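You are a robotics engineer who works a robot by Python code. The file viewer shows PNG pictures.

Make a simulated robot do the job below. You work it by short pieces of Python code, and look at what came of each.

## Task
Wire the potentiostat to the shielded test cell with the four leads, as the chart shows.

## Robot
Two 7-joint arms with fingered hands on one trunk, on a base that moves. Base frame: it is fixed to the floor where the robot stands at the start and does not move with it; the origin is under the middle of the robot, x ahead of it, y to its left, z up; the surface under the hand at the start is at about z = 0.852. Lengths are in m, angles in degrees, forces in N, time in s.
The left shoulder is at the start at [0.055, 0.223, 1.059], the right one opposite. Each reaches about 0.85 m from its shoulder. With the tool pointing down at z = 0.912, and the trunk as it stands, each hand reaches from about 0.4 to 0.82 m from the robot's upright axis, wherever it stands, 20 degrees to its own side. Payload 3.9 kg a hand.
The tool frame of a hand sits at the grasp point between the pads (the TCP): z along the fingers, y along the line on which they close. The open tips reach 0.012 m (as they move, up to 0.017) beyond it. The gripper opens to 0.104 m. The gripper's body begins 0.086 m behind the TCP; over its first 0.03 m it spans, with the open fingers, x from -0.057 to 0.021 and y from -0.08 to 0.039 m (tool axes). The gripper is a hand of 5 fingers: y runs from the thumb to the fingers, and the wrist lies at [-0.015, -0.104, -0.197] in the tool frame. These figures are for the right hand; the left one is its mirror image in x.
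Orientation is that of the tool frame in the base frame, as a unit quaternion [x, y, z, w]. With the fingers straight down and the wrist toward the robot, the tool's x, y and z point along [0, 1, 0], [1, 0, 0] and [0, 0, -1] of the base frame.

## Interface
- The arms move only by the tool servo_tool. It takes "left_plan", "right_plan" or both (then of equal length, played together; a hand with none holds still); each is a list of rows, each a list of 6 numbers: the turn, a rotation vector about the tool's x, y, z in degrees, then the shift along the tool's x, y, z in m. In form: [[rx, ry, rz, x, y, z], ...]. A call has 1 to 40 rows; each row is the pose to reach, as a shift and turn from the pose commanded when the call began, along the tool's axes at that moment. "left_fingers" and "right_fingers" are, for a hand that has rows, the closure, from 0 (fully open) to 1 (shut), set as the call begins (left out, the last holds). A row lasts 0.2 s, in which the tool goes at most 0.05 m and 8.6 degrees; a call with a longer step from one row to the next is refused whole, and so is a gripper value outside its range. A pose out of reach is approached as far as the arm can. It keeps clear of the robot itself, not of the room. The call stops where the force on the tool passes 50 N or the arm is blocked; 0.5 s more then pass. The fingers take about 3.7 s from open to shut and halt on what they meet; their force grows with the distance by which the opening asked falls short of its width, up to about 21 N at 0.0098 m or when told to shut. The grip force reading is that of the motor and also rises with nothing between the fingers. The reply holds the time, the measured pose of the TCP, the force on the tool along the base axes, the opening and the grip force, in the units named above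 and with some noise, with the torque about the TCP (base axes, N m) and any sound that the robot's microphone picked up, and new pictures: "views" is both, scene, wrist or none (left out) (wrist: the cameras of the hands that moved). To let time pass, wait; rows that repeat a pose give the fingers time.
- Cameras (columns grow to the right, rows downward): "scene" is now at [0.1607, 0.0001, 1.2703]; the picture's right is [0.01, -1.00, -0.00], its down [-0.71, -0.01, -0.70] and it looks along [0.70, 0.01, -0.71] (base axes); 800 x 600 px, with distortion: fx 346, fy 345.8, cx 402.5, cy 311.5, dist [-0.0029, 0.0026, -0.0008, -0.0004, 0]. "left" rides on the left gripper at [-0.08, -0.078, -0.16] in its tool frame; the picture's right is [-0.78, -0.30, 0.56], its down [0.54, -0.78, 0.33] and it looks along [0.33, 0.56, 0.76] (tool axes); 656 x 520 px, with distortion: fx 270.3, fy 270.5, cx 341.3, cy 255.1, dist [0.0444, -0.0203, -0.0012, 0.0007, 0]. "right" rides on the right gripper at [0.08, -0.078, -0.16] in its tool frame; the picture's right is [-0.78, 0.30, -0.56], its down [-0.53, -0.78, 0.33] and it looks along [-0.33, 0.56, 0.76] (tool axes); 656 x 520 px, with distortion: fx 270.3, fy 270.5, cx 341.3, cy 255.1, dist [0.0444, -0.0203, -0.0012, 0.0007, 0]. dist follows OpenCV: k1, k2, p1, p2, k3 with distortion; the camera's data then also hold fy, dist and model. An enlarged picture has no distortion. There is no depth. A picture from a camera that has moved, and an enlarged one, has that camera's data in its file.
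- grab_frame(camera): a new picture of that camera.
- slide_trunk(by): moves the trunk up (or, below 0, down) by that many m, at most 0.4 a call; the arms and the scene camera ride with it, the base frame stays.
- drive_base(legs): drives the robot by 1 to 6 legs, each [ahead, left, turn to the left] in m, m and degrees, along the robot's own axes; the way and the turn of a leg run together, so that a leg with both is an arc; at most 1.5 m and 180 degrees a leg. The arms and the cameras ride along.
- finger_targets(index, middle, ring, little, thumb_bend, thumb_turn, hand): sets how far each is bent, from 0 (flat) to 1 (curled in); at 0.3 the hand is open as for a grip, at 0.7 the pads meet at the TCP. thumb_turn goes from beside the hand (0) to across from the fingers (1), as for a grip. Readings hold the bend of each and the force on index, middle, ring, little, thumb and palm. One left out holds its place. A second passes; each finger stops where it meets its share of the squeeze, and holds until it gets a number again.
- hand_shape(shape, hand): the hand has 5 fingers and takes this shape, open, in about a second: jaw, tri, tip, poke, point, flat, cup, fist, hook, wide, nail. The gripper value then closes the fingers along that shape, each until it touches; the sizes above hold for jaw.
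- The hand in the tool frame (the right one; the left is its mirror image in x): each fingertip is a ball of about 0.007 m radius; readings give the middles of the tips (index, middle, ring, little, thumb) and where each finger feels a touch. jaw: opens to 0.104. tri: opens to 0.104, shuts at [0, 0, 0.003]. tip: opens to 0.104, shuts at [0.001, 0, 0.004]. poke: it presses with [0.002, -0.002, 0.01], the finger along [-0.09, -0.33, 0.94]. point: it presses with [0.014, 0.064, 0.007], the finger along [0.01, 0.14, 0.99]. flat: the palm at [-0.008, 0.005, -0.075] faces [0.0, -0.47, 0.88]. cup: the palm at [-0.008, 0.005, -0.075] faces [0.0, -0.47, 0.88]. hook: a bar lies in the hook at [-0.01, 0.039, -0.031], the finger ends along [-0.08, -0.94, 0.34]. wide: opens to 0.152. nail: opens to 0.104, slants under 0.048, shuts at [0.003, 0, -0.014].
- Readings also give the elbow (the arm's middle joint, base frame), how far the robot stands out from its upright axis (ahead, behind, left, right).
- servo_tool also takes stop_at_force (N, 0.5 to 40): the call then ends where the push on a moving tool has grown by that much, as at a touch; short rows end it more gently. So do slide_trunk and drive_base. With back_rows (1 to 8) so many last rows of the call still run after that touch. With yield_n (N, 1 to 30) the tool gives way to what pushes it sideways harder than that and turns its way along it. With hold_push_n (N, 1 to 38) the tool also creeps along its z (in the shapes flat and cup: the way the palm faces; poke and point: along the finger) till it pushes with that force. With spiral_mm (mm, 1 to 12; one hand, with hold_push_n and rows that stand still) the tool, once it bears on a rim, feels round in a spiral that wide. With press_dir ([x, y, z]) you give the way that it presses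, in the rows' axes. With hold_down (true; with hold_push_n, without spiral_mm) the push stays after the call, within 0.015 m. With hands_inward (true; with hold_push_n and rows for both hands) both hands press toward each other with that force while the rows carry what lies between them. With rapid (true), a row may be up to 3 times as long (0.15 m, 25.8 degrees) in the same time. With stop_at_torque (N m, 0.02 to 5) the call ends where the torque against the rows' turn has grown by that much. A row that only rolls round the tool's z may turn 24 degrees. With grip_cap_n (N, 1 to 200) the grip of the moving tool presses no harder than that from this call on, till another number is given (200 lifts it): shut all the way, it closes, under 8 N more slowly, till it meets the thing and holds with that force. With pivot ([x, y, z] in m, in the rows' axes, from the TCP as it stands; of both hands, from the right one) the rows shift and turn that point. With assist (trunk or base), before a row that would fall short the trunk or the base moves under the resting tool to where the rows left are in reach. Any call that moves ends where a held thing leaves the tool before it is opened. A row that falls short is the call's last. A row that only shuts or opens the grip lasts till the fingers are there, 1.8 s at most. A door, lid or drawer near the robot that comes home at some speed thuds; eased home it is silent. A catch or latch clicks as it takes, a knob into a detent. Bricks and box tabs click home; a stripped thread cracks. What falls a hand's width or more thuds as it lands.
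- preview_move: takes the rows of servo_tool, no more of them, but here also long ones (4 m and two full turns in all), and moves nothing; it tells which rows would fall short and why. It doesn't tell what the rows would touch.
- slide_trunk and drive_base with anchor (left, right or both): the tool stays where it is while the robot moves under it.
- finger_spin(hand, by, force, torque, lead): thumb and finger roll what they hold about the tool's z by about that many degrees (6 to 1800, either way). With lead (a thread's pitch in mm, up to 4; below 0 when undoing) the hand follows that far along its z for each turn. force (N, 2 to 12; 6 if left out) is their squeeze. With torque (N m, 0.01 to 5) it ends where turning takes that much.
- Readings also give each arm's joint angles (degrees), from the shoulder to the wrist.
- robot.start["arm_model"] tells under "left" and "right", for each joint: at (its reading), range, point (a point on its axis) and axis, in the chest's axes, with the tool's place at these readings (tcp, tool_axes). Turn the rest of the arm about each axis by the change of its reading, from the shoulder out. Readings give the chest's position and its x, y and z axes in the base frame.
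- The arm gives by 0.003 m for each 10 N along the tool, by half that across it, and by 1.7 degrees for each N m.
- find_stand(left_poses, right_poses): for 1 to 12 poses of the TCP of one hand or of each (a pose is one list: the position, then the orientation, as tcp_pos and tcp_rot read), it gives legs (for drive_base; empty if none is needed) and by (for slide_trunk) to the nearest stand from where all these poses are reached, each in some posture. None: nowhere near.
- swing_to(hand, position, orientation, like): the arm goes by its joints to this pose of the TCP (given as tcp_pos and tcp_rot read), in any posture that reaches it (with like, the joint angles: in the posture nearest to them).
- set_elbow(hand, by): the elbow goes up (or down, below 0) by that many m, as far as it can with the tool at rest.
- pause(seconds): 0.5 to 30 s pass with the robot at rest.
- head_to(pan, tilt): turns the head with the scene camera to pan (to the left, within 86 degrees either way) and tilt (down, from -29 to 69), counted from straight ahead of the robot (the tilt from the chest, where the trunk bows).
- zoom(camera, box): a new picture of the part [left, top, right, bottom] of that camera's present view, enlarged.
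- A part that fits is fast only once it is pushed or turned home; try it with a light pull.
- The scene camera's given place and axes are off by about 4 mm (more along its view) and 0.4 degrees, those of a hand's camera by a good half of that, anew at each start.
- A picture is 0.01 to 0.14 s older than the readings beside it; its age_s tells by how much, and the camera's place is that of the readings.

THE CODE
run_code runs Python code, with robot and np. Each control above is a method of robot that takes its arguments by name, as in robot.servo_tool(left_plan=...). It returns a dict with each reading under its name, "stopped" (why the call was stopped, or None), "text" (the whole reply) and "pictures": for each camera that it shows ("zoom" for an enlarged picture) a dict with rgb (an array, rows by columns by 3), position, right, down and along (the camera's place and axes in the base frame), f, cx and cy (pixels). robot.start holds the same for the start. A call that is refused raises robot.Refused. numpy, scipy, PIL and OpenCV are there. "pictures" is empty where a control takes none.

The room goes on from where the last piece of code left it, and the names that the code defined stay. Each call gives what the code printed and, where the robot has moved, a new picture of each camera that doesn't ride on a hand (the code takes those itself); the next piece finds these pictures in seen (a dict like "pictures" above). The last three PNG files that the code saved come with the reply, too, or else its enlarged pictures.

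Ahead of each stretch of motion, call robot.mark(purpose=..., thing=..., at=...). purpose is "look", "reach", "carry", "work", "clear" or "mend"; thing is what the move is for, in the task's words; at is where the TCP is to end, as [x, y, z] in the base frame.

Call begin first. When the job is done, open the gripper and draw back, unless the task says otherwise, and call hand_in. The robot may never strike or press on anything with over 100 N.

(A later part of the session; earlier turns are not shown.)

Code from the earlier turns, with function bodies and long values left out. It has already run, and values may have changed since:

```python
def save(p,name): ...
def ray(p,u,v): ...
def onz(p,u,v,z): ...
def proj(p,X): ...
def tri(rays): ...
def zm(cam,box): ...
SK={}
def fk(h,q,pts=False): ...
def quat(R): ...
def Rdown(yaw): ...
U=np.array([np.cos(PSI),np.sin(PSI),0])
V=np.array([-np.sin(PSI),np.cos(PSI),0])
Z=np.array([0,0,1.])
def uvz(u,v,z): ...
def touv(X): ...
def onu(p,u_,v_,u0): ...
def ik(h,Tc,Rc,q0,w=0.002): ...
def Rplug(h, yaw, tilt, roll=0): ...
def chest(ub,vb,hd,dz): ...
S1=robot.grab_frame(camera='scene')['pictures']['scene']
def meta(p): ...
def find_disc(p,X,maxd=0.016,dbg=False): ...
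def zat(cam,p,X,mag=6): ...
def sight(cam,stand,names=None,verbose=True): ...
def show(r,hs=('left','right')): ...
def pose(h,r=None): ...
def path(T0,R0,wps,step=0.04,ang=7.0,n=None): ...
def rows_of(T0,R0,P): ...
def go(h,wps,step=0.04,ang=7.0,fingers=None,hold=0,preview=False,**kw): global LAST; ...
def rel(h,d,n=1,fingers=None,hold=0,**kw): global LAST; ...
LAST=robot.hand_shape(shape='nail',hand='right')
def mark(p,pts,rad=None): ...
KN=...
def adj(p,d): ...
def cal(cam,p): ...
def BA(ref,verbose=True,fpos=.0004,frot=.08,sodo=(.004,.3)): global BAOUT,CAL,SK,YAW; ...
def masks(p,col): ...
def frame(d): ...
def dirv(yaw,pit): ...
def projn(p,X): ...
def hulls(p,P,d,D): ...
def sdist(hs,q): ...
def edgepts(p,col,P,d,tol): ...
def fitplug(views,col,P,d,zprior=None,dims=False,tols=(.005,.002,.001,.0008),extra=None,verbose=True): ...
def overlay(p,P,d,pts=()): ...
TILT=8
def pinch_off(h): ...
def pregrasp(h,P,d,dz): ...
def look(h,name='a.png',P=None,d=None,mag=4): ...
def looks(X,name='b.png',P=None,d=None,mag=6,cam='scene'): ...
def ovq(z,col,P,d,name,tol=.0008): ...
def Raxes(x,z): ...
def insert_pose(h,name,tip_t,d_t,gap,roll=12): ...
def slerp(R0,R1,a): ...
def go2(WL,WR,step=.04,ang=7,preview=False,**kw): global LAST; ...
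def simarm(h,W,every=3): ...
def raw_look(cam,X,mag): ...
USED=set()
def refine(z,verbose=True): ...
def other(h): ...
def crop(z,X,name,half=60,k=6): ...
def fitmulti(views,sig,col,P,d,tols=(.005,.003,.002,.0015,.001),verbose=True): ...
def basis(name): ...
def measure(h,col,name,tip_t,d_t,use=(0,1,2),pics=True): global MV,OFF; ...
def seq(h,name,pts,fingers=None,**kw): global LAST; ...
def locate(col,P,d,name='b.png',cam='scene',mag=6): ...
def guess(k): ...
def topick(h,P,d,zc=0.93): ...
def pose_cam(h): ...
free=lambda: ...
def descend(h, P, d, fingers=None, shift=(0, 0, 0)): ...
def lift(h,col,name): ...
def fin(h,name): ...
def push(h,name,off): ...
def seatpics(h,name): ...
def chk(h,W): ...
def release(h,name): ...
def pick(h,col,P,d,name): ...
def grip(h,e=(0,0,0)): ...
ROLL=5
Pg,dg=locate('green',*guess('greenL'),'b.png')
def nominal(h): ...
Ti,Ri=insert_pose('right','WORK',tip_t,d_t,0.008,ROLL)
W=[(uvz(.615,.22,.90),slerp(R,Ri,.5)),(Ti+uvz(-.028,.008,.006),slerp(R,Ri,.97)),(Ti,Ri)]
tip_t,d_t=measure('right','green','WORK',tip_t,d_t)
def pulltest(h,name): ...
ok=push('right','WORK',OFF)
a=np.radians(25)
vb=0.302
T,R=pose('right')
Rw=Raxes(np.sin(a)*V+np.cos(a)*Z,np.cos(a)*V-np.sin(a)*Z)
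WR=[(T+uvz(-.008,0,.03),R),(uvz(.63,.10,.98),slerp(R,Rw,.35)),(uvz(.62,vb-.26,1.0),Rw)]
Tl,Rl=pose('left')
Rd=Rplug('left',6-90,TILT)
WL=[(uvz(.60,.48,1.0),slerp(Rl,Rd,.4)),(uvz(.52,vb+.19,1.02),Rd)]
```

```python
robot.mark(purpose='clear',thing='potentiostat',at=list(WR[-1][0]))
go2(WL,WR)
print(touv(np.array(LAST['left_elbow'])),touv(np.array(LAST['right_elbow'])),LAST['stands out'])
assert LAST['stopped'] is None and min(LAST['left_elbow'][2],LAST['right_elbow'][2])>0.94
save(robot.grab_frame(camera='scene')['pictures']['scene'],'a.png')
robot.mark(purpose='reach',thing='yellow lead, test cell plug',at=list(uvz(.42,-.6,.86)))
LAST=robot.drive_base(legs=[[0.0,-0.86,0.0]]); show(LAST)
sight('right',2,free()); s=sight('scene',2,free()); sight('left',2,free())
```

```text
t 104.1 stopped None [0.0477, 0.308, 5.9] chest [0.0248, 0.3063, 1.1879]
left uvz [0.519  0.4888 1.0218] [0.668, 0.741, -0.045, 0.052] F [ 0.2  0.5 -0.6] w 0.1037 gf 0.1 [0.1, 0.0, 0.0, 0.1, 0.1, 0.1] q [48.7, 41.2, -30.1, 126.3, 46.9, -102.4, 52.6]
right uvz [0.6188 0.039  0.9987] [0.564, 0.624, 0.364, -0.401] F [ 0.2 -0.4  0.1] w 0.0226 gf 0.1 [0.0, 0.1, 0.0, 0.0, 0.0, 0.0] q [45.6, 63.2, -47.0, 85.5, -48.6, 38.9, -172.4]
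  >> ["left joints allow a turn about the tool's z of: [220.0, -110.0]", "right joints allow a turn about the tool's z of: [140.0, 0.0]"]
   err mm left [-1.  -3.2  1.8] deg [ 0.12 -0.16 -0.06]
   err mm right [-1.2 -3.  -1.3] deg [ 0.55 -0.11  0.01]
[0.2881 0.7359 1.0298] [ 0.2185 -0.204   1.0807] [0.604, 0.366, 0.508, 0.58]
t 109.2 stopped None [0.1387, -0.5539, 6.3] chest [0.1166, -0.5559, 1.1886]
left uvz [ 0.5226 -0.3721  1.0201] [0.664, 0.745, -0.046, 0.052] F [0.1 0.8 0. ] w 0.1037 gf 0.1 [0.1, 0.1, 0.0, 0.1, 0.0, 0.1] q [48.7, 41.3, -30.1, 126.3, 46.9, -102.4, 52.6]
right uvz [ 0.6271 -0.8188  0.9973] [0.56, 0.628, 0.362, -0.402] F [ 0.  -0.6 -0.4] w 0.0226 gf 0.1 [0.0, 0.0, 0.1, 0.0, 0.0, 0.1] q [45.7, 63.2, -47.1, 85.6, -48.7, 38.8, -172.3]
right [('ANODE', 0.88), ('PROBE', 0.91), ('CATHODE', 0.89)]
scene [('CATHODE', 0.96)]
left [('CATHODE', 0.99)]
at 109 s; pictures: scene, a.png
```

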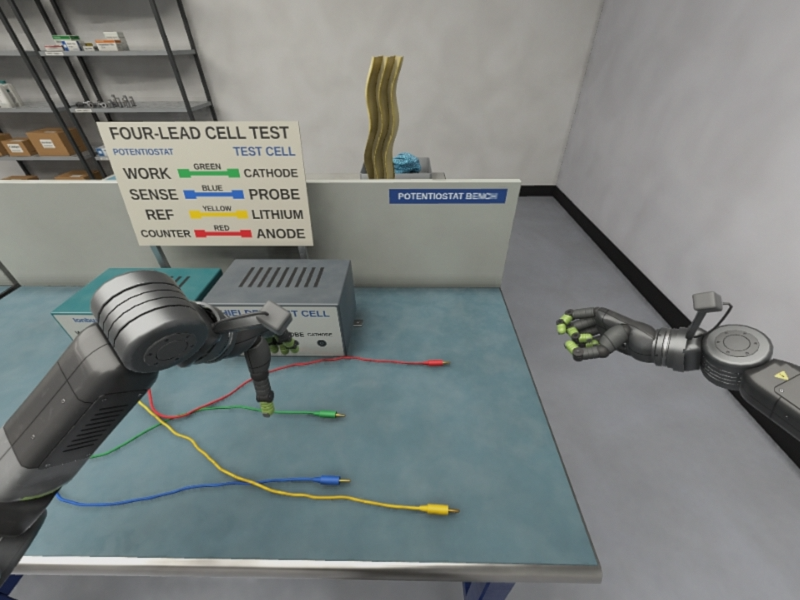

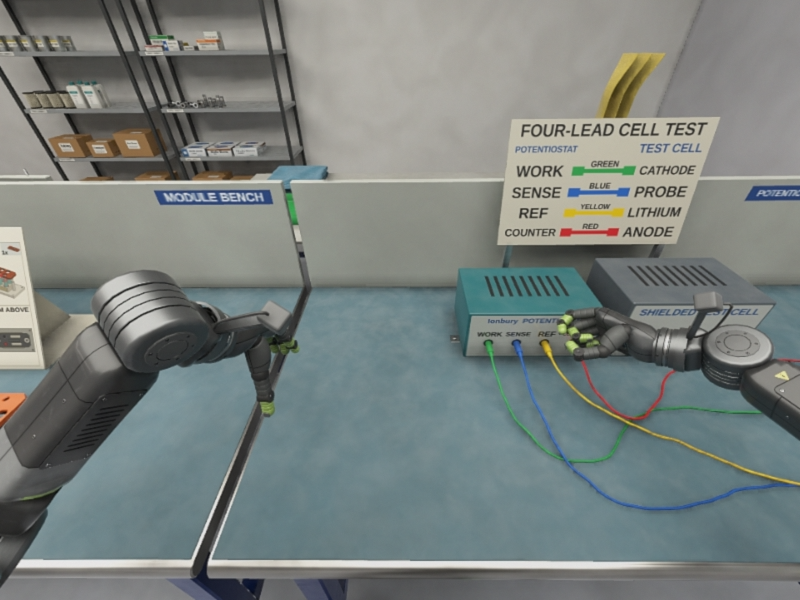

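```python
res=BA(2,fpos=.0007,sodo=(.002,.15))
def guess_px(s,tip,back):
    sc=cal('scene',s); A=onz(sc,*tip,.858); B_=onz(sc,*back,.858); d=(A-B_)/np.linalg.norm(A-B_); return A-.018*d,d
Pr,dr=locate('red',*guess_px(s,(450,363.5),(422,362.5)),'b.png')
Py,dy=locate('yellow',*guess_px(s,(459,511.5),(420,508)),None)
Pb,db=locate('blue',*guess_px(s,(351,481),(314,480)),None)
Pg,dg=locate('green',*guess_px(s,(345,415),(313,413.5)),None)
T,R=pose('left'); Tg,Rg=pregrasp('left',Pr,dr,0.035)
W=[(uvz(.64,-.54,.94),Rg),(Tg,Rg)]
chk('left',W+[pregrasp('left',Pr,dr,0)])
robot.mark(purpose='reach',thing='red lead, test cell plug',at=list(pregrasp('left',Pr,dr,0)[0]))
LAST=robot.hand_shape(shape='nail',hand='left')
go('left',W,fingers=0.79); print(touv(np.array(LAST['left_elbow'])),LAST['left_fingertips'])
sight('right',2,free()); s=sight('scene',2,free()); p=sight('left',2,free())
T,R=pose_cam('left'); ft=np.array(LAST['left_fingertips']); tpl=[T+R@ft[0],T+R@ft[4]]; mid=(tpl[0]+tpl[1])/2
A3=zat('left',p,mid+R@[-0.004,-0.004,0],5); B3=zat('scene',s,mid+[0,0,-0.01],6)
save(mark(cal('left',A3),tpl,[.007,.0077]),'a.png'); save(mark(cal('scene',B3),tpl,[.007,.0077]),'c.png')
Pq,dq=locate('red',Pr,dr,None,'left',4)
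```

```text
rms [0.3, 0.34, 0.62, 0.19, 0.41]
scene [ 1.5 -2.9  3.2] [ 0.01 -0.26  0.37] sd [0.9 2.  1.1] [0.16 0.08 0.06]
left [0.7 1.6 0.2] [-0.03  0.02  0.13] sd [0.8 0.9 1.1] [0.09 0.08 0.09]
right [ 1.6 -0.5  0.3] [-0.21  0.14  0.17] sd [0.5 0.6 1. ] [0.09 0.06 0.07]
WORK [0.7201 0.1279 0.897 ] LITH [ 0.7219 -0.1922  0.897 ] yaw [6.0241 6.0158] pitch 0.0599978169410297 sd [1.365  1.2173 0.7054]
stands [[ 0.0096 -0.2081 -0.0275]
 [-0.5465  0.283  -0.043 ]]
{'redtip': array([0.6496, 0.1531, 0.8588])}
fit red front [ 0.7051 -0.634   0.858 ] yaw,pitch [-82.1   0. ] rms 0.73 [328] {}
fit yellow front [ 0.404  -0.6212  0.858 ] yaw,pitch [-87.4  -0. ] rms 0.52 [491] {}
fit blue front [ 0.4454 -0.4519  0.858 ] yaw,pitch [-85.4  -0. ] rms 0.65 [453] {}
fit green front [ 0.5686 -0.4248  0.858 ] yaw,pitch [-88.1  -0. ] rms 0.69 [372] {}
every row is in reach
t 113.1 stopped None [0.1386, -0.5539, 6.3] chest [0.1174, -0.5581, 1.1879]
left uvz [ 0.7056 -0.6119  0.8793] [0.655, 0.752, -0.044, 0.052] F [ 0.  -0.5 -0.1] w 0.0223 gf 0.2 [0.0, 0.0, 0.0, 0.0, 0.0, 0.1] q [61.6, -1.2, -56.2, 60.5, 22.2, -70.9, 54.4]
  >> ["left joints allow a turn about the tool's z of: [80.0, -50.0]"]
   err mm [ 0.6  2.6 -1.2] deg [ 0.19 -0.1  -0.01]
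[ 0.3814 -0.3618  1.0304] [[-0.0029, 0.0192, -0.0138], [0.0095, -0.0036, -0.0466], [0.0249, -0.0063, -0.0561], [0.036, -0.0093, -0.062], [-0.0021, -0.0191, -0.016]]
right []
scene [('LITHIUM', 0.95), ('ANODE', 0.95), ('PROBE', 0.95), ('CATHODE', 0.95)]
left []
fit red front [ 0.7042 -0.6336  0.858 ] yaw,pitch [-81.7  -0. ] rms 0.51 [471] {}
at 113 s; pictures: scene, b.png, a.png, c.png
```

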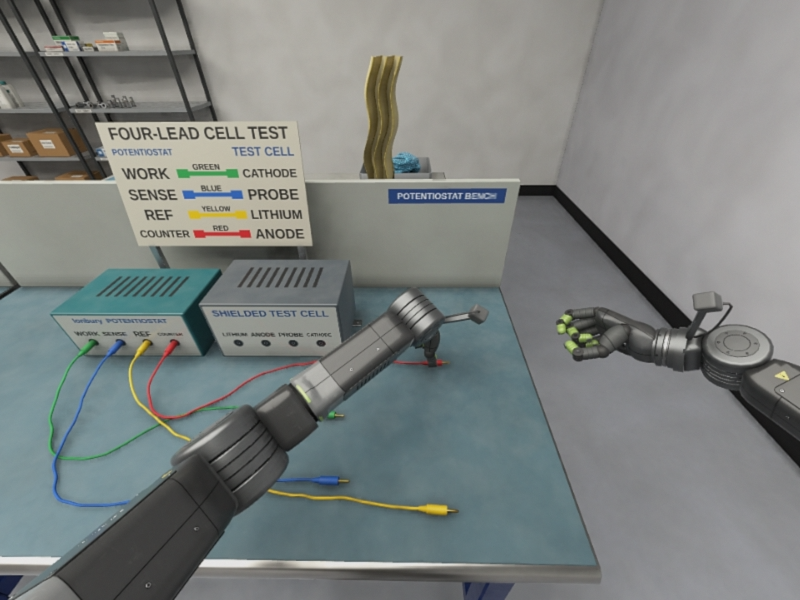

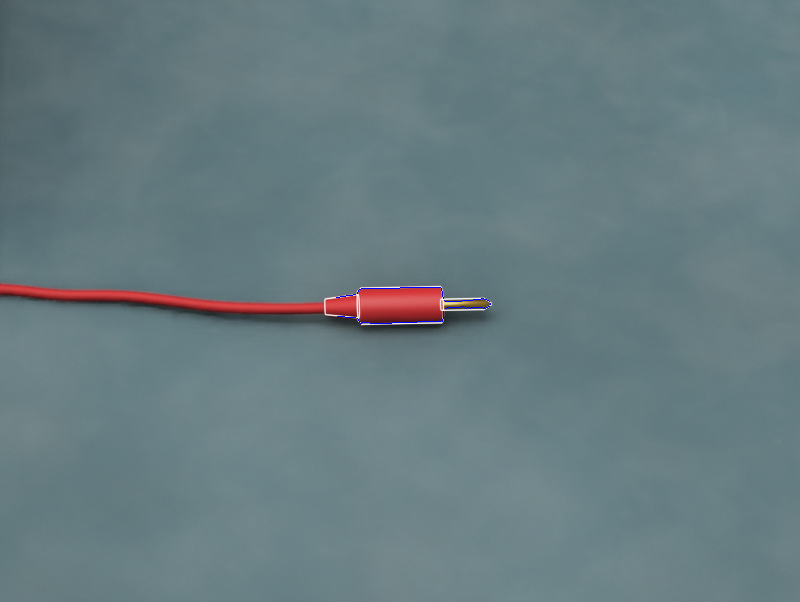

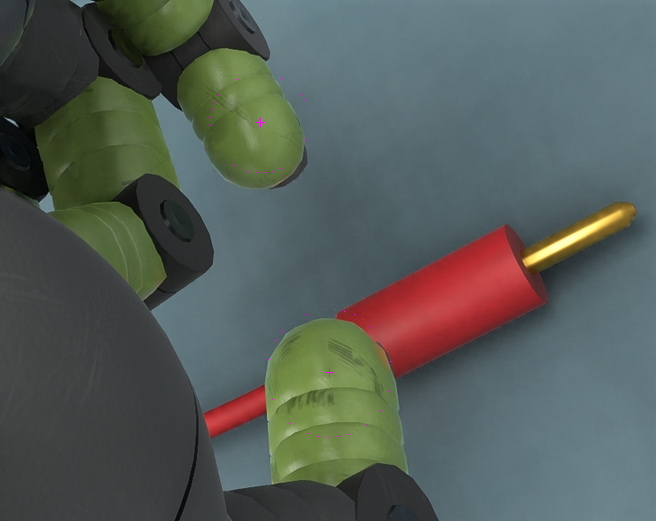

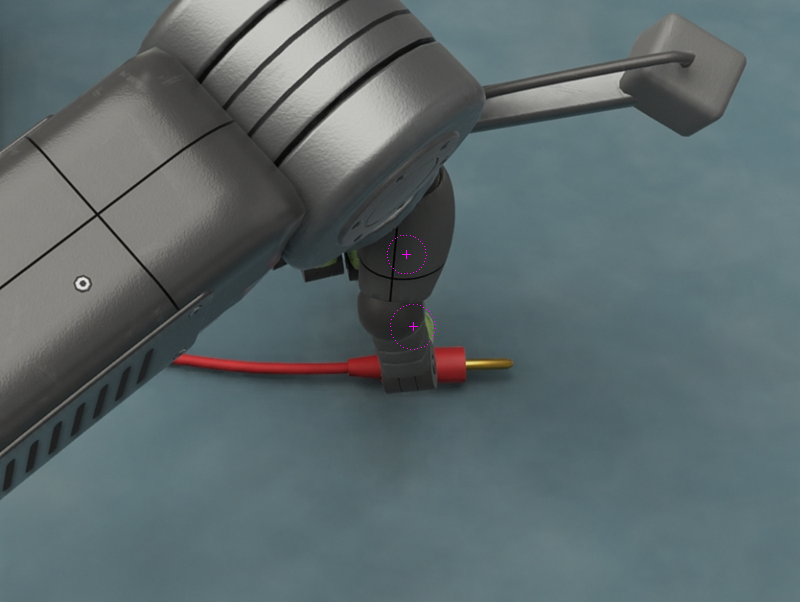

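```python
KN+=[('left',meta(A3),254,137,tpl[0],.0007),('left',meta(A3),330,380,tpl[1],.001)]
res=BA(2,fpos=.0007,sodo=(.002,.15))
pick('left','red',Pr,dr,'ANODE')
tip_t,d_t=nominal('left'); Ti,Ri=insert_pose('left','ANODE',tip_t,d_t,0.009,12); T,R=pose('left')
W=[(uvz(.66,-.55,.98),slerp(R,Ri,.2)),(uvz(.61,-.38,1.0),slerp(R,Ri,.55)),(uvz(.61,-.265,.95),slerp(R,Ri,.85)),(Ti+uvz(-.028,0,.008),slerp(R,Ri,.99)),(Ti,Ri)]
chk('left',W+[(Ti+.035*U,Ri)]); simarm('left',W,4)
```

```text
rms [0.3, 0.6, 0.67, 0.28, 0.41]
scene [ 2.  -3.2  3.7] [ 0.01 -0.27  0.4 ] sd [0.8 2.  1. ] [0.16 0.06 0.06]
left [0.8 0.5 0.6] [-0.05  0.03  0.18] sd [0.5 0.6 1. ] [0.09 0.07 0.08]
right [ 1.7 -0.6  0.8] [-0.2   0.16  0.2 ] sd [0.5 0.6 0.9] [0.08 0.06 0.07]
WORK [0.7212 0.1273 0.897 ] LITH [ 0.7228 -0.1927  0.8969] yaw [5.9735 5.966 ] pitch 0.05998129341504654 sd [1.1475 1.0201 0.6804]
stands [[-0.4869 -0.2989 -0.0178]
 [-1.0701  0.3474 -0.0385]]
{'redtip': array([0.6508, 0.1526, 0.8588])}
fit red front [ 0.7051 -0.634   0.858 ] yaw,pitch [-81.8  -0. ] rms 0.51 [471] {}
t 114.6 stopped None [0.1386, -0.5539, 6.3] chest [0.1176, -0.5583, 1.1874]
left uvz [ 0.7056 -0.6162  0.8475] [0.655, 0.753, -0.044, 0.052] F [ 0.2 -0.3  0.3] w 0.0223 gf 0.0 [0.0, 0.0, 0.0, 0.0, 0.0, 0.0] q [61.3, -1.2, -61.0, 57.3, 23.4, -66.2, 57.2]
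  >> ["left joints allow a turn about the tool's z of: [70.0, -40.0]"]
   err mm [ 1.1 -2.3  0. ] deg [ 0.2  -0.1  -0.26]
fit red front [ 0.7053 -0.6349  0.858 ] yaw,pitch [-81.9  -0. ] rms 0.62 [593] {}
left over [-0.2728  1.0771 -4.9645]
t 115.9 stopped None [0.1386, -0.5539, 6.3] chest [0.1172, -0.5583, 1.1874]
left uvz [ 0.7062 -0.6145  0.8445] [0.655, 0.753, -0.044, 0.052] F [-0.6  0.2  2.8] w 0.0224 gf 0.0 [0.6, 0.0, 0.0, 0.0, 2.0, 0.1] q [61.0, -1.1, -61.0, 57.1, 23.2, -65.7, 57.1]
  >> ['left_mean force: [0.07, 0.29, 0.6]', 'left_touch: [[-0.0025, 0.0178, -0.0067], -, -, -, [0.0021, -0.0204, -0.0076]]', 'right_mean force: [-0.19, -0.06, 0.03]', "left joints allow a turn about the tool's z of: [70.0, -40.0]"]
t 117.7 stopped None [0.1386, -0.5539, 6.3] chest [0.1172, -0.5583, 1.1874]
left uvz [ 0.7063 -0.6145  0.8442] [0.655, 0.753, -0.044, 0.053] F [-0.6 -0.7  3.5] w 0.0091 gf 4.8 [6.6, 0.0, 0.0, 0.1, 5.1, 0.0] q [60.9, -1.1, -61.0, 57.1, 23.2, -65.6, 57.2]
  >> ['left_mean force: [0.28, -0.12, 3.04]', 'left_touch: [[-0.0025, 0.0071, -0.0113], -, -, -, [-0.0019, -0.0064, -0.0141]]', 'right_mean force: [0.06, -0.03, 0.05]', "left joints allow a turn about the tool's z of: [70.0, -40.0]"]
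t 118.8 stopped None [0.1386, -0.5539, 6.3] chest [0.1177, -0.5583, 1.1874]
left uvz [ 0.7052 -0.6137  0.867 ] [0.655, 0.753, -0.045, 0.052] F [ 0.6 -0.5  0.1] w 0.0067 gf 21.3 [17.8, 0.0, 0.1, 0.0, 17.3, 0.1] q [62.3, -0.7, -59.9, 59.5, 24.0, -68.8, 56.7]
  >> ['left_touch: [[-0.0028, 0.0052, -0.0146], -, -, -, [-0.0029, -0.0066, -0.014]]', "left joints allow a turn about the tool's z of: [80.0, -40.0]"]
every row is in reach
0 [ 74.   5. -80.  63.  40. -66.  71.] 0.0 28 elbow [ 0.41 -0.33  1.09] wrist [ 0.59 -0.57  1.08]
4 [ 90.  15. -91.  82.  54. -79.  92.] 0.0 36 elbow [ 0.42 -0.28  1.18] wrist [ 0.56 -0.54  1.17]
8 [ 101.   32. -100.  100.   64.  -87.  116.] 0.0 28 elbow [ 0.38 -0.18  1.23] wrist [ 0.52 -0.45  1.2 ]
12 [  99.   45. -101.   98.   66.  -91.  126.] 0.0 24 elbow [ 0.34 -0.12  1.22] wrist [ 0.54 -0.35  1.18]
16 [ 87.  40. -97.  79.  65. -91. 134.] 0.0 24 elbow [ 0.36 -0.15  1.16] wrist [ 0.6  -0.32  1.11]
18 [ 84.  33. -94.  66.  63. -90. 130.] 0.0 25 elbow [ 0.38 -0.18  1.15] wrist [ 0.64 -0.32  1.09]
at 119 s; pictures: scene, 477_zoom.png, 481_zoom.png
```

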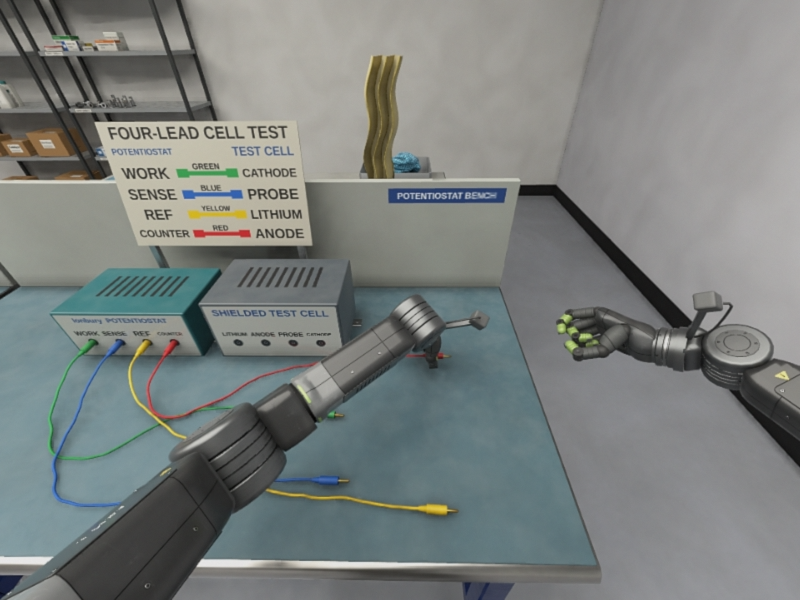

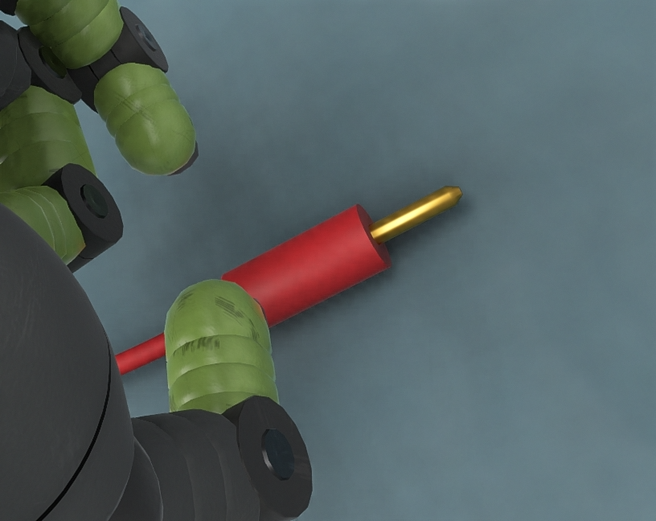

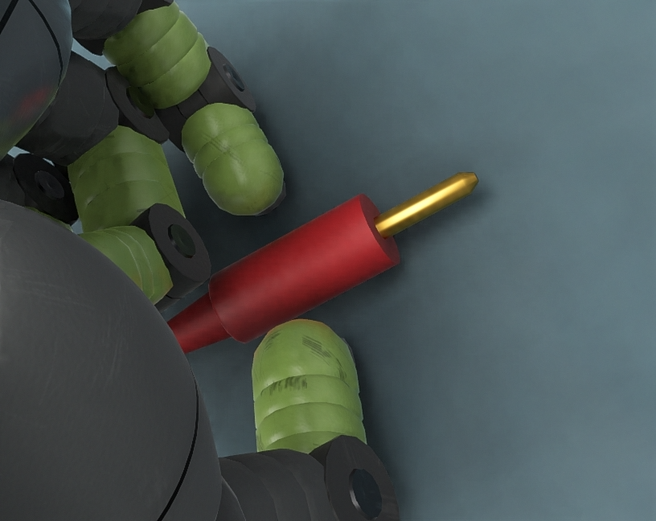

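```python
go('left',W,step=.03); print(touv(np.array(LAST['left_elbow'])))
tip_t,d_t=measure('left','red','ANODE',tip_t,d_t)
```

```text
t 124.1 stopped None [0.1386, -0.5539, 6.3] chest [0.118, -0.5557, 1.1873]
left uvz [ 0.6738 -0.2549  0.8839] [-0.082, 0.989, -0.101, 0.071] F [ 1.9 -0.2  0.1] w 0.0066 gf 21.2 [17.8, 0.0, 0.0, 0.1, 17.4, 0.0] q [70.9, 32.0, -68.3, 67.4, 45.3, -100.7, 124.0]
  >> ['left_touch: [[-0.0035, 0.0053, -0.013], -, -, -, [-0.0035, -0.006, -0.0152]]', "left joints allow a turn about the tool's z of: [100.0, -50.0]"]
   err mm [-3.6 -0.8  0.3] deg [-0.23  0.27  0.33]
[ 0.3659 -0.1806  1.09  ]
refine px [[0.8, -3.8], [-0.0, -4.1]]
refine px [[0.0, 0.8], [-0.0, 0.9]]
fit 0.78 [419, 211, 131] view offsets [[-0.8, -0.5, -0.5], [0.1, 0.0, 0.1], [-0.1, 0.0, -0.0]]
tip-socket mm (in,left,up) [-10.87  -2.2    0.62] yaw,pitch off [-1.8 -0.1] | tool tip [-0.0396 -0.0049 -0.008 ] dir [-0.9866 -0.0769  0.1438]
at 124 s; pictures: scene, a.png, b.png, c.png
```

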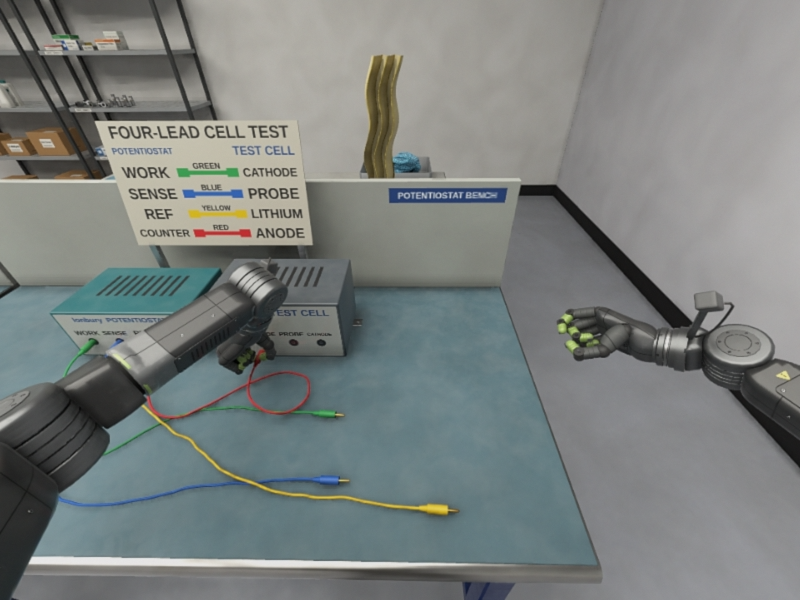

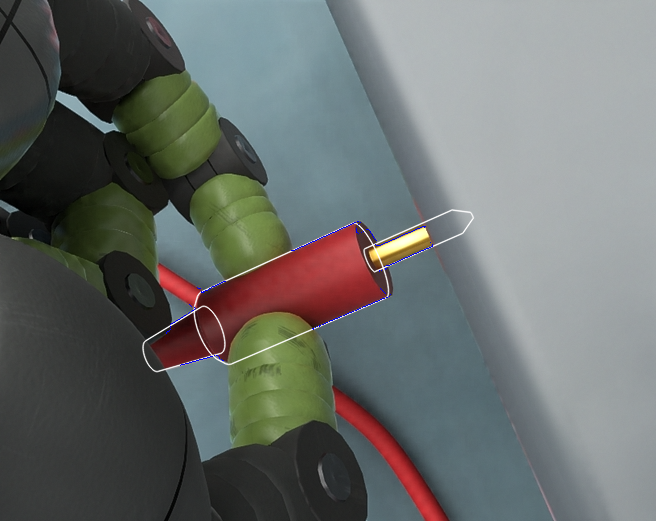

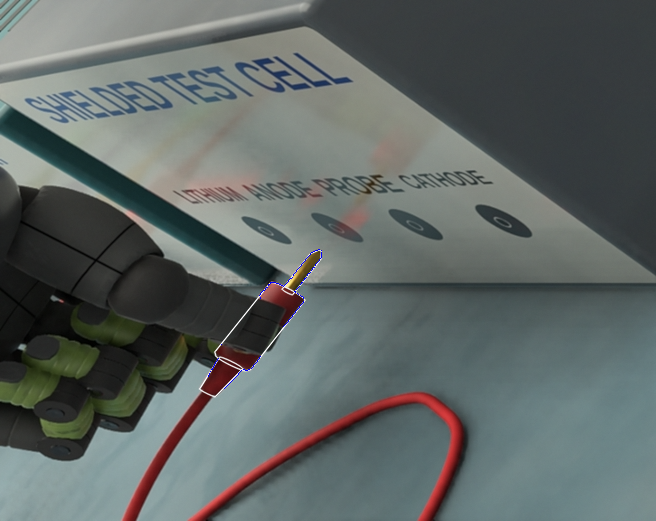

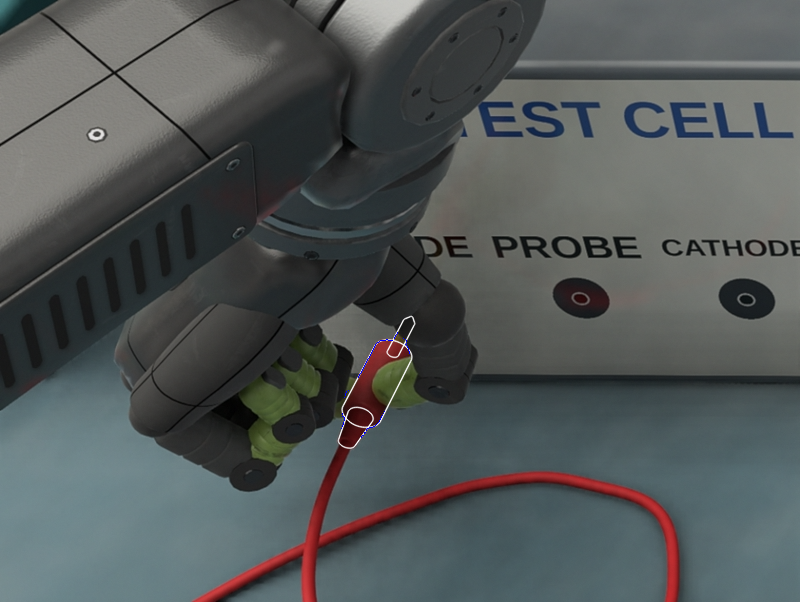

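```python
sight('right',2,free()); sight('scene',2,free())
def finish(h,col,name,roll):
    global tip_t,d_t
    go(h,[insert_pose(h,name,tip_t,d_t,0.004,roll)],step=.005,hold=1)
    tip_t,d_t=measure(h,col,name,tip_t,d_t,pics=True); crop(MV[1],SK[name],'c.png')
    assert np.linalg.norm(OFF[1:])<0.0022
    ok=push(h,name,OFF); print(ok)
    if ok: pulltest(h,name)
    seatpics(h,name)
finish('left','red','ANODE',12)
```

```text
right [('ANODE', 0.87), ('PROBE', 0.88), ('CATHODE', 0.91)]
scene [('PROBE', 0.95), ('CATHODE', 0.96)]
t 124.9 stopped None [0.1386, -0.5539, 6.3] chest [0.1183, -0.5558, 1.1873]
left uvz [ 0.6829 -0.2538  0.8808] [-0.097, 0.987, -0.099, 0.076] F [-0.5  0.  -0.8] w 0.0066 gf 20.6 [17.8, 0.1, 0.0, 0.0, 17.5, 0.0] q [71.3, 30.5, -68.2, 63.9, 44.8, -100.0, 124.2]
  >> ['left_touch: [[-0.0037, 0.0052, -0.0136], -, -, -, [-0.0028, -0.0072, -0.0156]]', "left joints allow a turn about the tool's z of: [100.0, -40.0]"]
   err mm [ 2.2  0.  -2.4] deg [-0.14 -0.35  0.  ]
refine px [[1.3, -4.0], [0.3, -4.4]]
refine px [[0.3, 0.7], [0.3, 0.9]]
fit 0.76 [115, 203, 165] view offsets [[0.1, -2.2, -0.5], [0.1, -0.0, 0.0], [-0.1, 0.1, 0.0]]
tip-socket mm (in,left,up) [-2.66  0.98 -0.96] yaw,pitch off [-0.4  0.5] | tool tip [-0.0392 -0.0042 -0.0095] dir [-0.9862 -0.0834  0.1431]
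t 126.2 stopped None [0.1386, -0.5539, 6.3] chest [0.1178, -0.5558, 1.1873]
left uvz [ 0.69   -0.2535  0.8816] [-0.097, 0.988, -0.098, 0.076] F [-1.4 -0.4  0.6] w 0.0066 gf 21.2 [18.1, 0.0, 0.0, 0.0, 18.0, 0.0] q [71.9, 28.9, -68.2, 60.8, 44.3, -99.1, 123.1]
  >> ['left_touch: [[-0.0031, 0.0047, -0.0138], -, -, -, [-0.0042, -0.007, -0.0132]]', "left joints allow a turn about the tool's z of: [100.0, -30.0]"]
   moved [7.2 0.3 0.8]
entry force 1.4443861088900476
t 128.5 stopped None [0.1386, -0.554, 6.3] chest [0.1144, -0.5572, 1.1876]
left uvz [ 0.7058 -0.2533  0.8837] [-0.098, 0.988, -0.097, 0.076] F [-16.2  -1.7   2.6] w 0.0067 gf 21.1 [18.3, 0.0, 0.1, 0.1, 20.5, 0.0] q [73.5, 25.2, -68.3, 52.7, 43.5, -96.6, 119.9]
  >> ['left_mean force: [-15.45, -3.14, 2.19]', 'left_touch: [[-0.0029, 0.0053, -0.0145], -, -, -, [-0.0005, -0.0069, -0.015]]', 'right_mean force: [-0.06, -0.37, -0.15]', "left joints allow a turn about the tool's z of: [100.0, -20.0]", 'heard: snap']
   moved [15.8  0.2  2.1]
push force 15.692683915747748
True
t 129.8 stopped None [0.1388, -0.5539, 6.3] chest [0.1174, -0.5568, 1.1862]
left uvz [ 0.7023 -0.2566  0.8841] [-0.094, 0.988, -0.098, 0.075] F [3.2 0.6 2. ] w 0.0067 gf 20.5 [19.2, 0.1, 0.0, 0.1, 19.8, 0.0] q [72.9, 26.6, -67.9, 56.0, 43.5, -97.7, 120.9]
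  >> ['left_mean force: [1.28, -0.16, 1.99]', 'left_touch: [[-0.0031, 0.0047, -0.0138], -, -, -, [-0.0028, -0.0082, -0.0136]]', 'right_mean force: [-0.13, -0.24, 0.14]', "left joints allow a turn about the tool's z of: [100.0, -30.0]"]
   moved [-3.6 -3.3  0.4]
pull 1.256437306452081
at 130 s; pictures: scene, c.png, a.png, b.png
```

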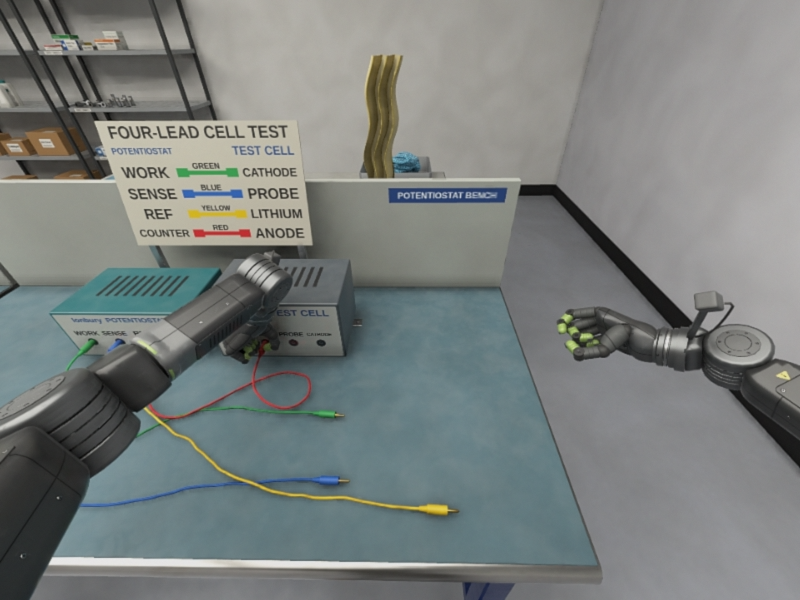

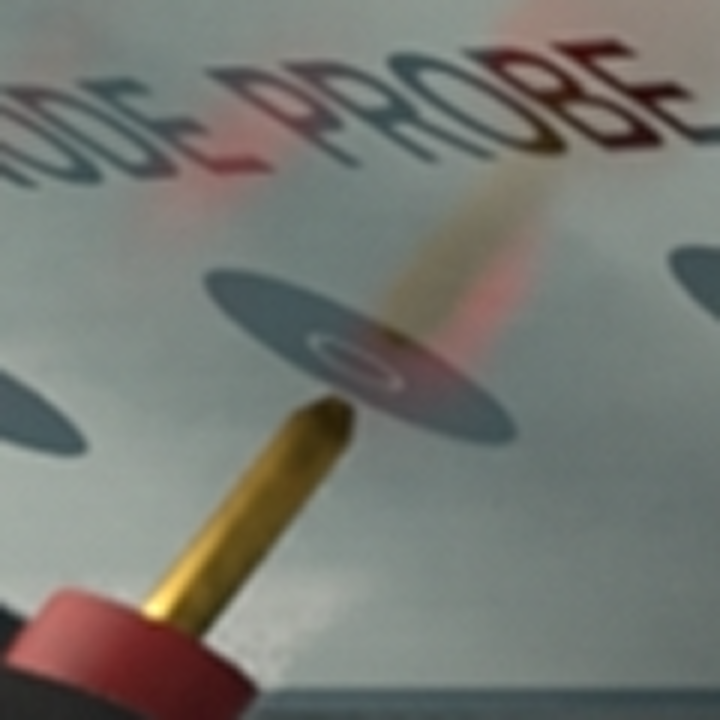

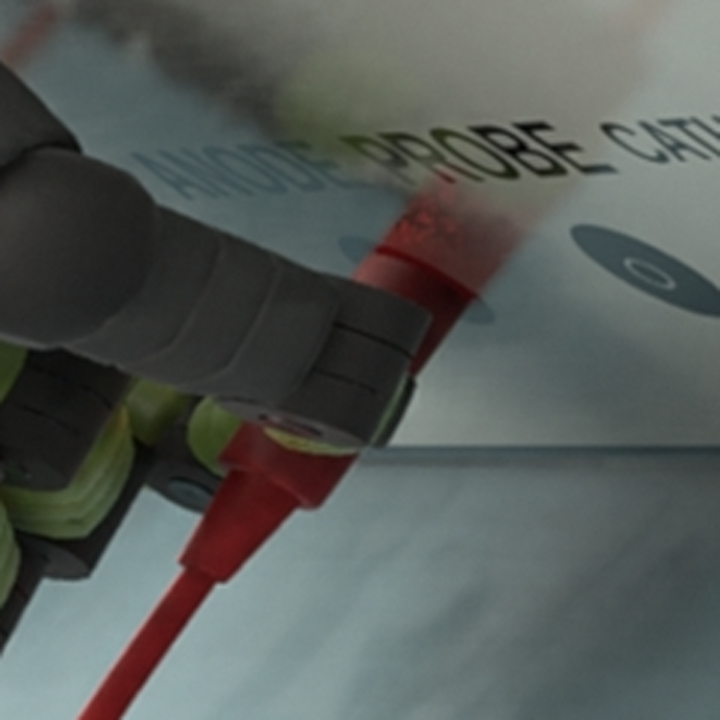

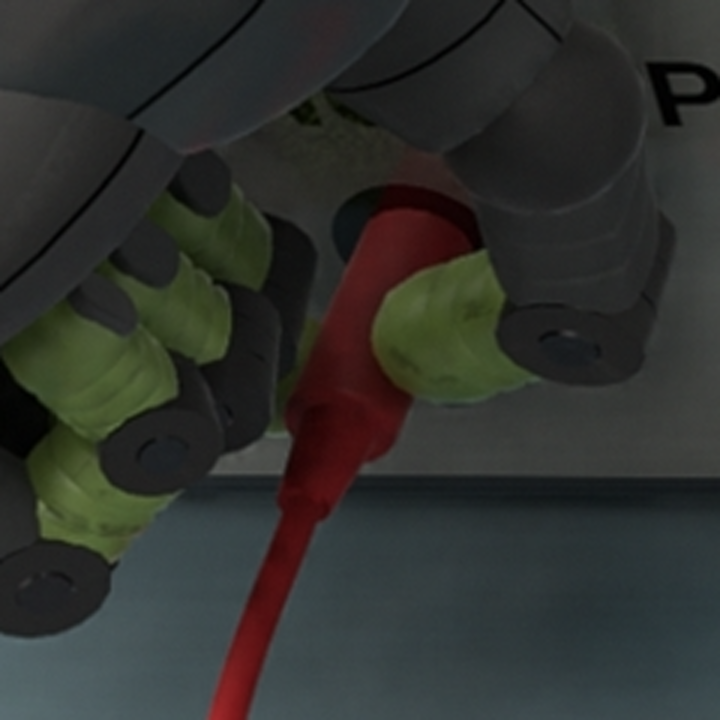

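```python
USED.add('ANODE')
Py,dy=locate('yellow',Py,dy,None)
W=topick('left',Py,dy,0.94); chk('left',W+[pregrasp('left',Py,dy,0)])
release('left','ANODE')
robot.mark(purpose='reach',thing='yellow lead, test cell plug',at=list(pregrasp('left',Py,dy,0)[0]))
go('left',W); print(touv(np.array(LAST['left_elbow'])))
Pq,dq=locate('yellow',Py,dy,'a.png','left',4)
sight('right',2,free()); sight('scene',2,free()); sight('left',2,free())
zc=looks(SK['ANODE']-.05*U,'c.png',mag=3)
```

```text
fit yellow front [ 0.4047 -0.6216  0.858 ] yaw,pitch [-87.3  -0. ] rms 0.51 [494] {}
every row is in reach
t 130.9 stopped None [0.1385, -0.5539, 6.3] chest [0.1169, -0.5566, 1.1861]
left uvz [ 0.7023 -0.255   0.882 ] [-0.096, 0.988, -0.098, 0.075] F [0.4 0.8 0.4] w 0.024 gf 0.0 [0.0, 0.1, 0.0, 0.0, 0.0, 0.0] q [72.8, 26.4, -68.0, 55.6, 43.5, -97.6, 120.9]
  >> ['left_mean force: [0.55, -0.17, 1.04]', 'right_mean force: [-0.17, 0.16, 0.05]', "left joints allow a turn about the tool's z of: [100.0, -30.0]"]
   moved [ 0.1  1.6 -2.1]
t 135.4 stopped None [0.1386, -0.5539, 6.3] chest [0.1162, -0.557, 1.189]
left uvz [ 0.4079 -0.6021  0.8807] [0.689, 0.722, -0.048, 0.052] F [-0.1 -0.1  0.2] w 0.0226 gf 0.0 [0.0, 0.0, 0.1, 0.1, 0.0, 0.0] q [73.5, 16.3, -99.2, 127.0, 29.9, -94.3, 109.9]
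  >> ["left joints allow a turn about the tool's z of: [90.0, -70.0]"]
   err mm [1.5 0.1 0.2] deg [-0.12 -0.13  0.03]
[ 0.4008 -0.2643  1.0879]
fit yellow front [ 0.4054 -0.6225  0.858 ] yaw,pitch [-87.5  -0. ] rms 0.45 [452] {}
right [('PROBE', 0.88), ('CATHODE', 0.88)]
scene [('LITHIUM', 0.95), ('PROBE', 0.95), ('CATHODE', 0.96)]
left [('LITHIUM', 0.99), ('PROBE', 0.99), ('CATHODE', 1.0)]
at 135 s; pictures: scene, a.png, c.png
```

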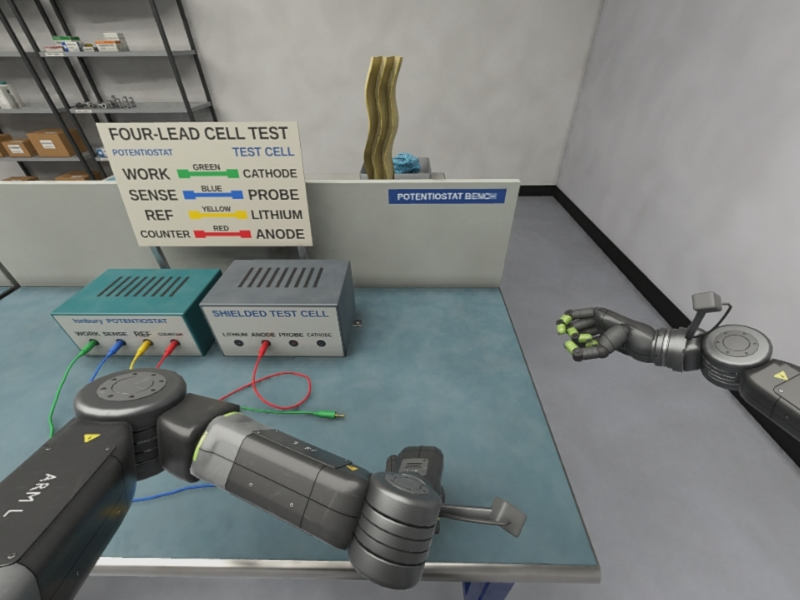

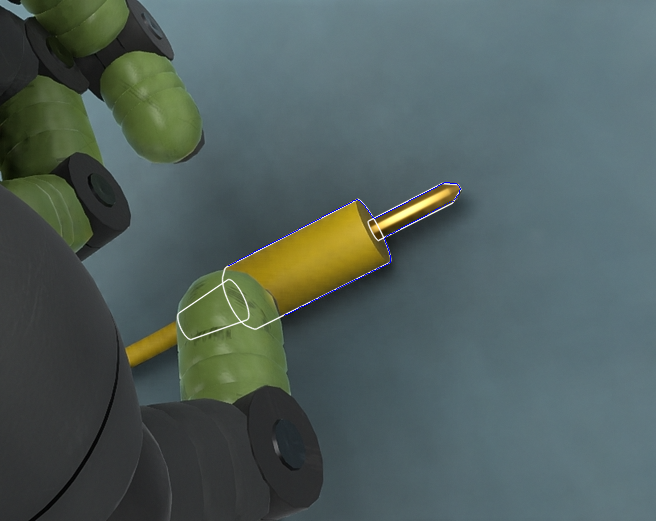

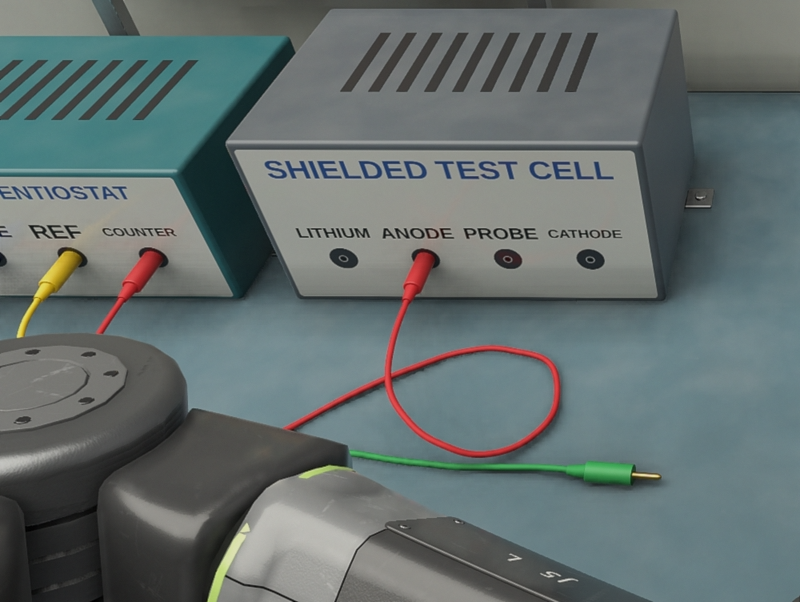

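```python
res=BA(2,fpos=.0007,sodo=(.002,.15),verbose=False); print(touv(SK['LITHIUM']),YAW)
def nominal(h):
    s=1 if h=='right' else -1
    return np.array([s*.039,-.004,-.0085]),np.array([s*.988,-.06,.143])
pick('left','yellow',Py,dy,'LITHIUM')
tip_t,d_t=nominal('left'); Ti,Ri=insert_pose('left','LITHIUM',tip_t,d_t,0.010,12); T,R=pose('left')
W=[(uvz(.44,-.52,.98),slerp(R,Ri,.2)),(uvz(.515,-.34,1.0),slerp(R,Ri,.55)),(uvz(.595,-.21,.945),slerp(R,Ri,.88)),(Ti+uvz(-.028,0,.01),slerp(R,Ri,.99)),(Ti,Ri)]
chk('left',W+[(Ti+.035*U,Ri)])
go('left',W,step=.03); print(touv(np.array(LAST['left_elbow'])))
tip_t,d_t=measure('left','yellow','LITHIUM',tip_t,d_t)
```

```text
[ 0.723  -0.1928  0.8971] [5.9725 5.9593]
fit yellow front [ 0.4053 -0.6224  0.858 ] yaw,pitch [-87.4  -0. ] rms 0.46 [451] {}
t 136.6 stopped None [0.1386, -0.5539, 6.3] chest [0.1161, -0.5571, 1.1889]
left uvz [ 0.4066 -0.602   0.8482] [0.688, 0.722, -0.05, 0.05] F [ 0.4 -0.5 -1.1] w 0.0226 gf 0.1 [0.0, 0.0, 0.0, 0.1, 0.0, 0.0] q [70.9, 16.2, -103.1, 124.4, 25.4, -91.4, 111.1]
  >> ["left joints allow a turn about the tool's z of: [220.0, -70.0]"]
   err mm [-0.1 -0.1  0.7] deg [-0.1  0.2  0.2]
fit yellow front [ 0.4032 -0.622   0.858 ] yaw,pitch [-87.1  -0. ] rms 0.52 [627] {}
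left over [-0.0776  0.4833 -2.954 ]
t 137.6 stopped None [0.1386, -0.5539, 6.3] chest [0.116, -0.557, 1.1889]
left uvz [ 0.4063 -0.6012  0.8449] [0.688, 0.722, -0.05, 0.05] F [ 0.6 -0.2  2.2] w 0.023 gf 0.0 [0.6, 0.1, 0.0, 0.0, 2.9, 0.0] q [70.6, 16.2, -103.4, 124.1, 24.9, -91.2, 111.1]
  >> ['left_mean force: [0.08, 0.29, 0.52]', 'left_touch: [[-0.0015, 0.019, -0.0065], -, -, -, [0.0017, -0.0193, -0.0066]]', 'right_mean force: [-0.16, 0.0, -0.53]', "left joints allow a turn about the tool's z of: [220.0, -70.0]"]
t 139.5 stopped None [0.1386, -0.5539, 6.3] chest [0.116, -0.5569, 1.1889]
left uvz [ 0.4064 -0.6008  0.8445] [0.688, 0.722, -0.049, 0.051] F [1.2 0.5 2.7] w 0.0087 gf 4.6 [6.8, 0.0, 0.0, 0.0, 5.0, 0.1] q [70.5, 16.3, -103.4, 124.1, 24.8, -91.2, 111.1]
  >> ['left_mean force: [0.35, 0.05, 3.04]', 'left_touch: [[-0.0029, 0.0073, -0.0123], -, -, -, [-0.0024, -0.0067, -0.0142]]', 'right_mean force: [-0.19, 0.05, -0.1]', "left joints allow a turn about the tool's z of: [220.0, -70.0]"]
t 140.5 stopped None [0.1386, -0.5539, 6.3] chest [0.1162, -0.5571, 1.1889]
left uvz [ 0.4056 -0.601   0.8684] [0.688, 0.722, -0.049, 0.05] F [ 0.1 -0.2 -0.3] w 0.0062 gf 21.0 [18.0, 0.1, 0.0, 0.1, 17.5, 0.0] q [72.2, 16.2, -100.4, 126.2, 28.1, -93.7, 110.2]
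  >> ['left_touch: [[-0.0041, 0.0048, -0.0128], -, -, -, [-0.002, -0.0067, -0.0139]]', "left joints allow a turn about the tool's z of: [220.0, -70.0]"]
every row is in reach
t 146.3 stopped None [0.1386, -0.5539, 6.3] chest [0.118, -0.5553, 1.1889]
left uvz [ 0.6754 -0.1945  0.8825] [-0.087, 0.989, -0.097, 0.074] F [ 0.2 -0.2 -0.3] w 0.0063 gf 20.5 [18.1, 0.0, 0.0, 0.0, 17.7, 0.0] q [79.3, 38.6, -85.0, 64.6, 57.2, -90.4, 123.4]
  >> ['left_touch: [[-0.0041, 0.0049, -0.0139], -, -, -, [-0.0034, -0.0076, -0.0144]]', "left joints allow a turn about the tool's z of: [90.0, -40.0]"]
   err mm [-0.  -0.4 -0.6] deg [ 0.18 -0.08 -0.19]
[ 0.3548 -0.1473  1.1325]
refine px [[0.1, -2.1], [-0.7, -2.4]]
refine px [[-0.2, 1.1]]
fit 0.65 [335, 207, 99] view offsets [[-0.9, -1.2, 0.3], [0.1, -0.0, -0.1], [-0.0, 0.1, 0.1]]
tip-socket mm (in,left,up) [-9.06  1.72 -0.59] yaw,pitch off [2.7 1.3] | tool tip [-0.0401 -0.0018 -0.0087] dir [-0.9936 -0.0159  0.1118]
at 146 s; pictures: scene, a.png, b.png, c.png
```

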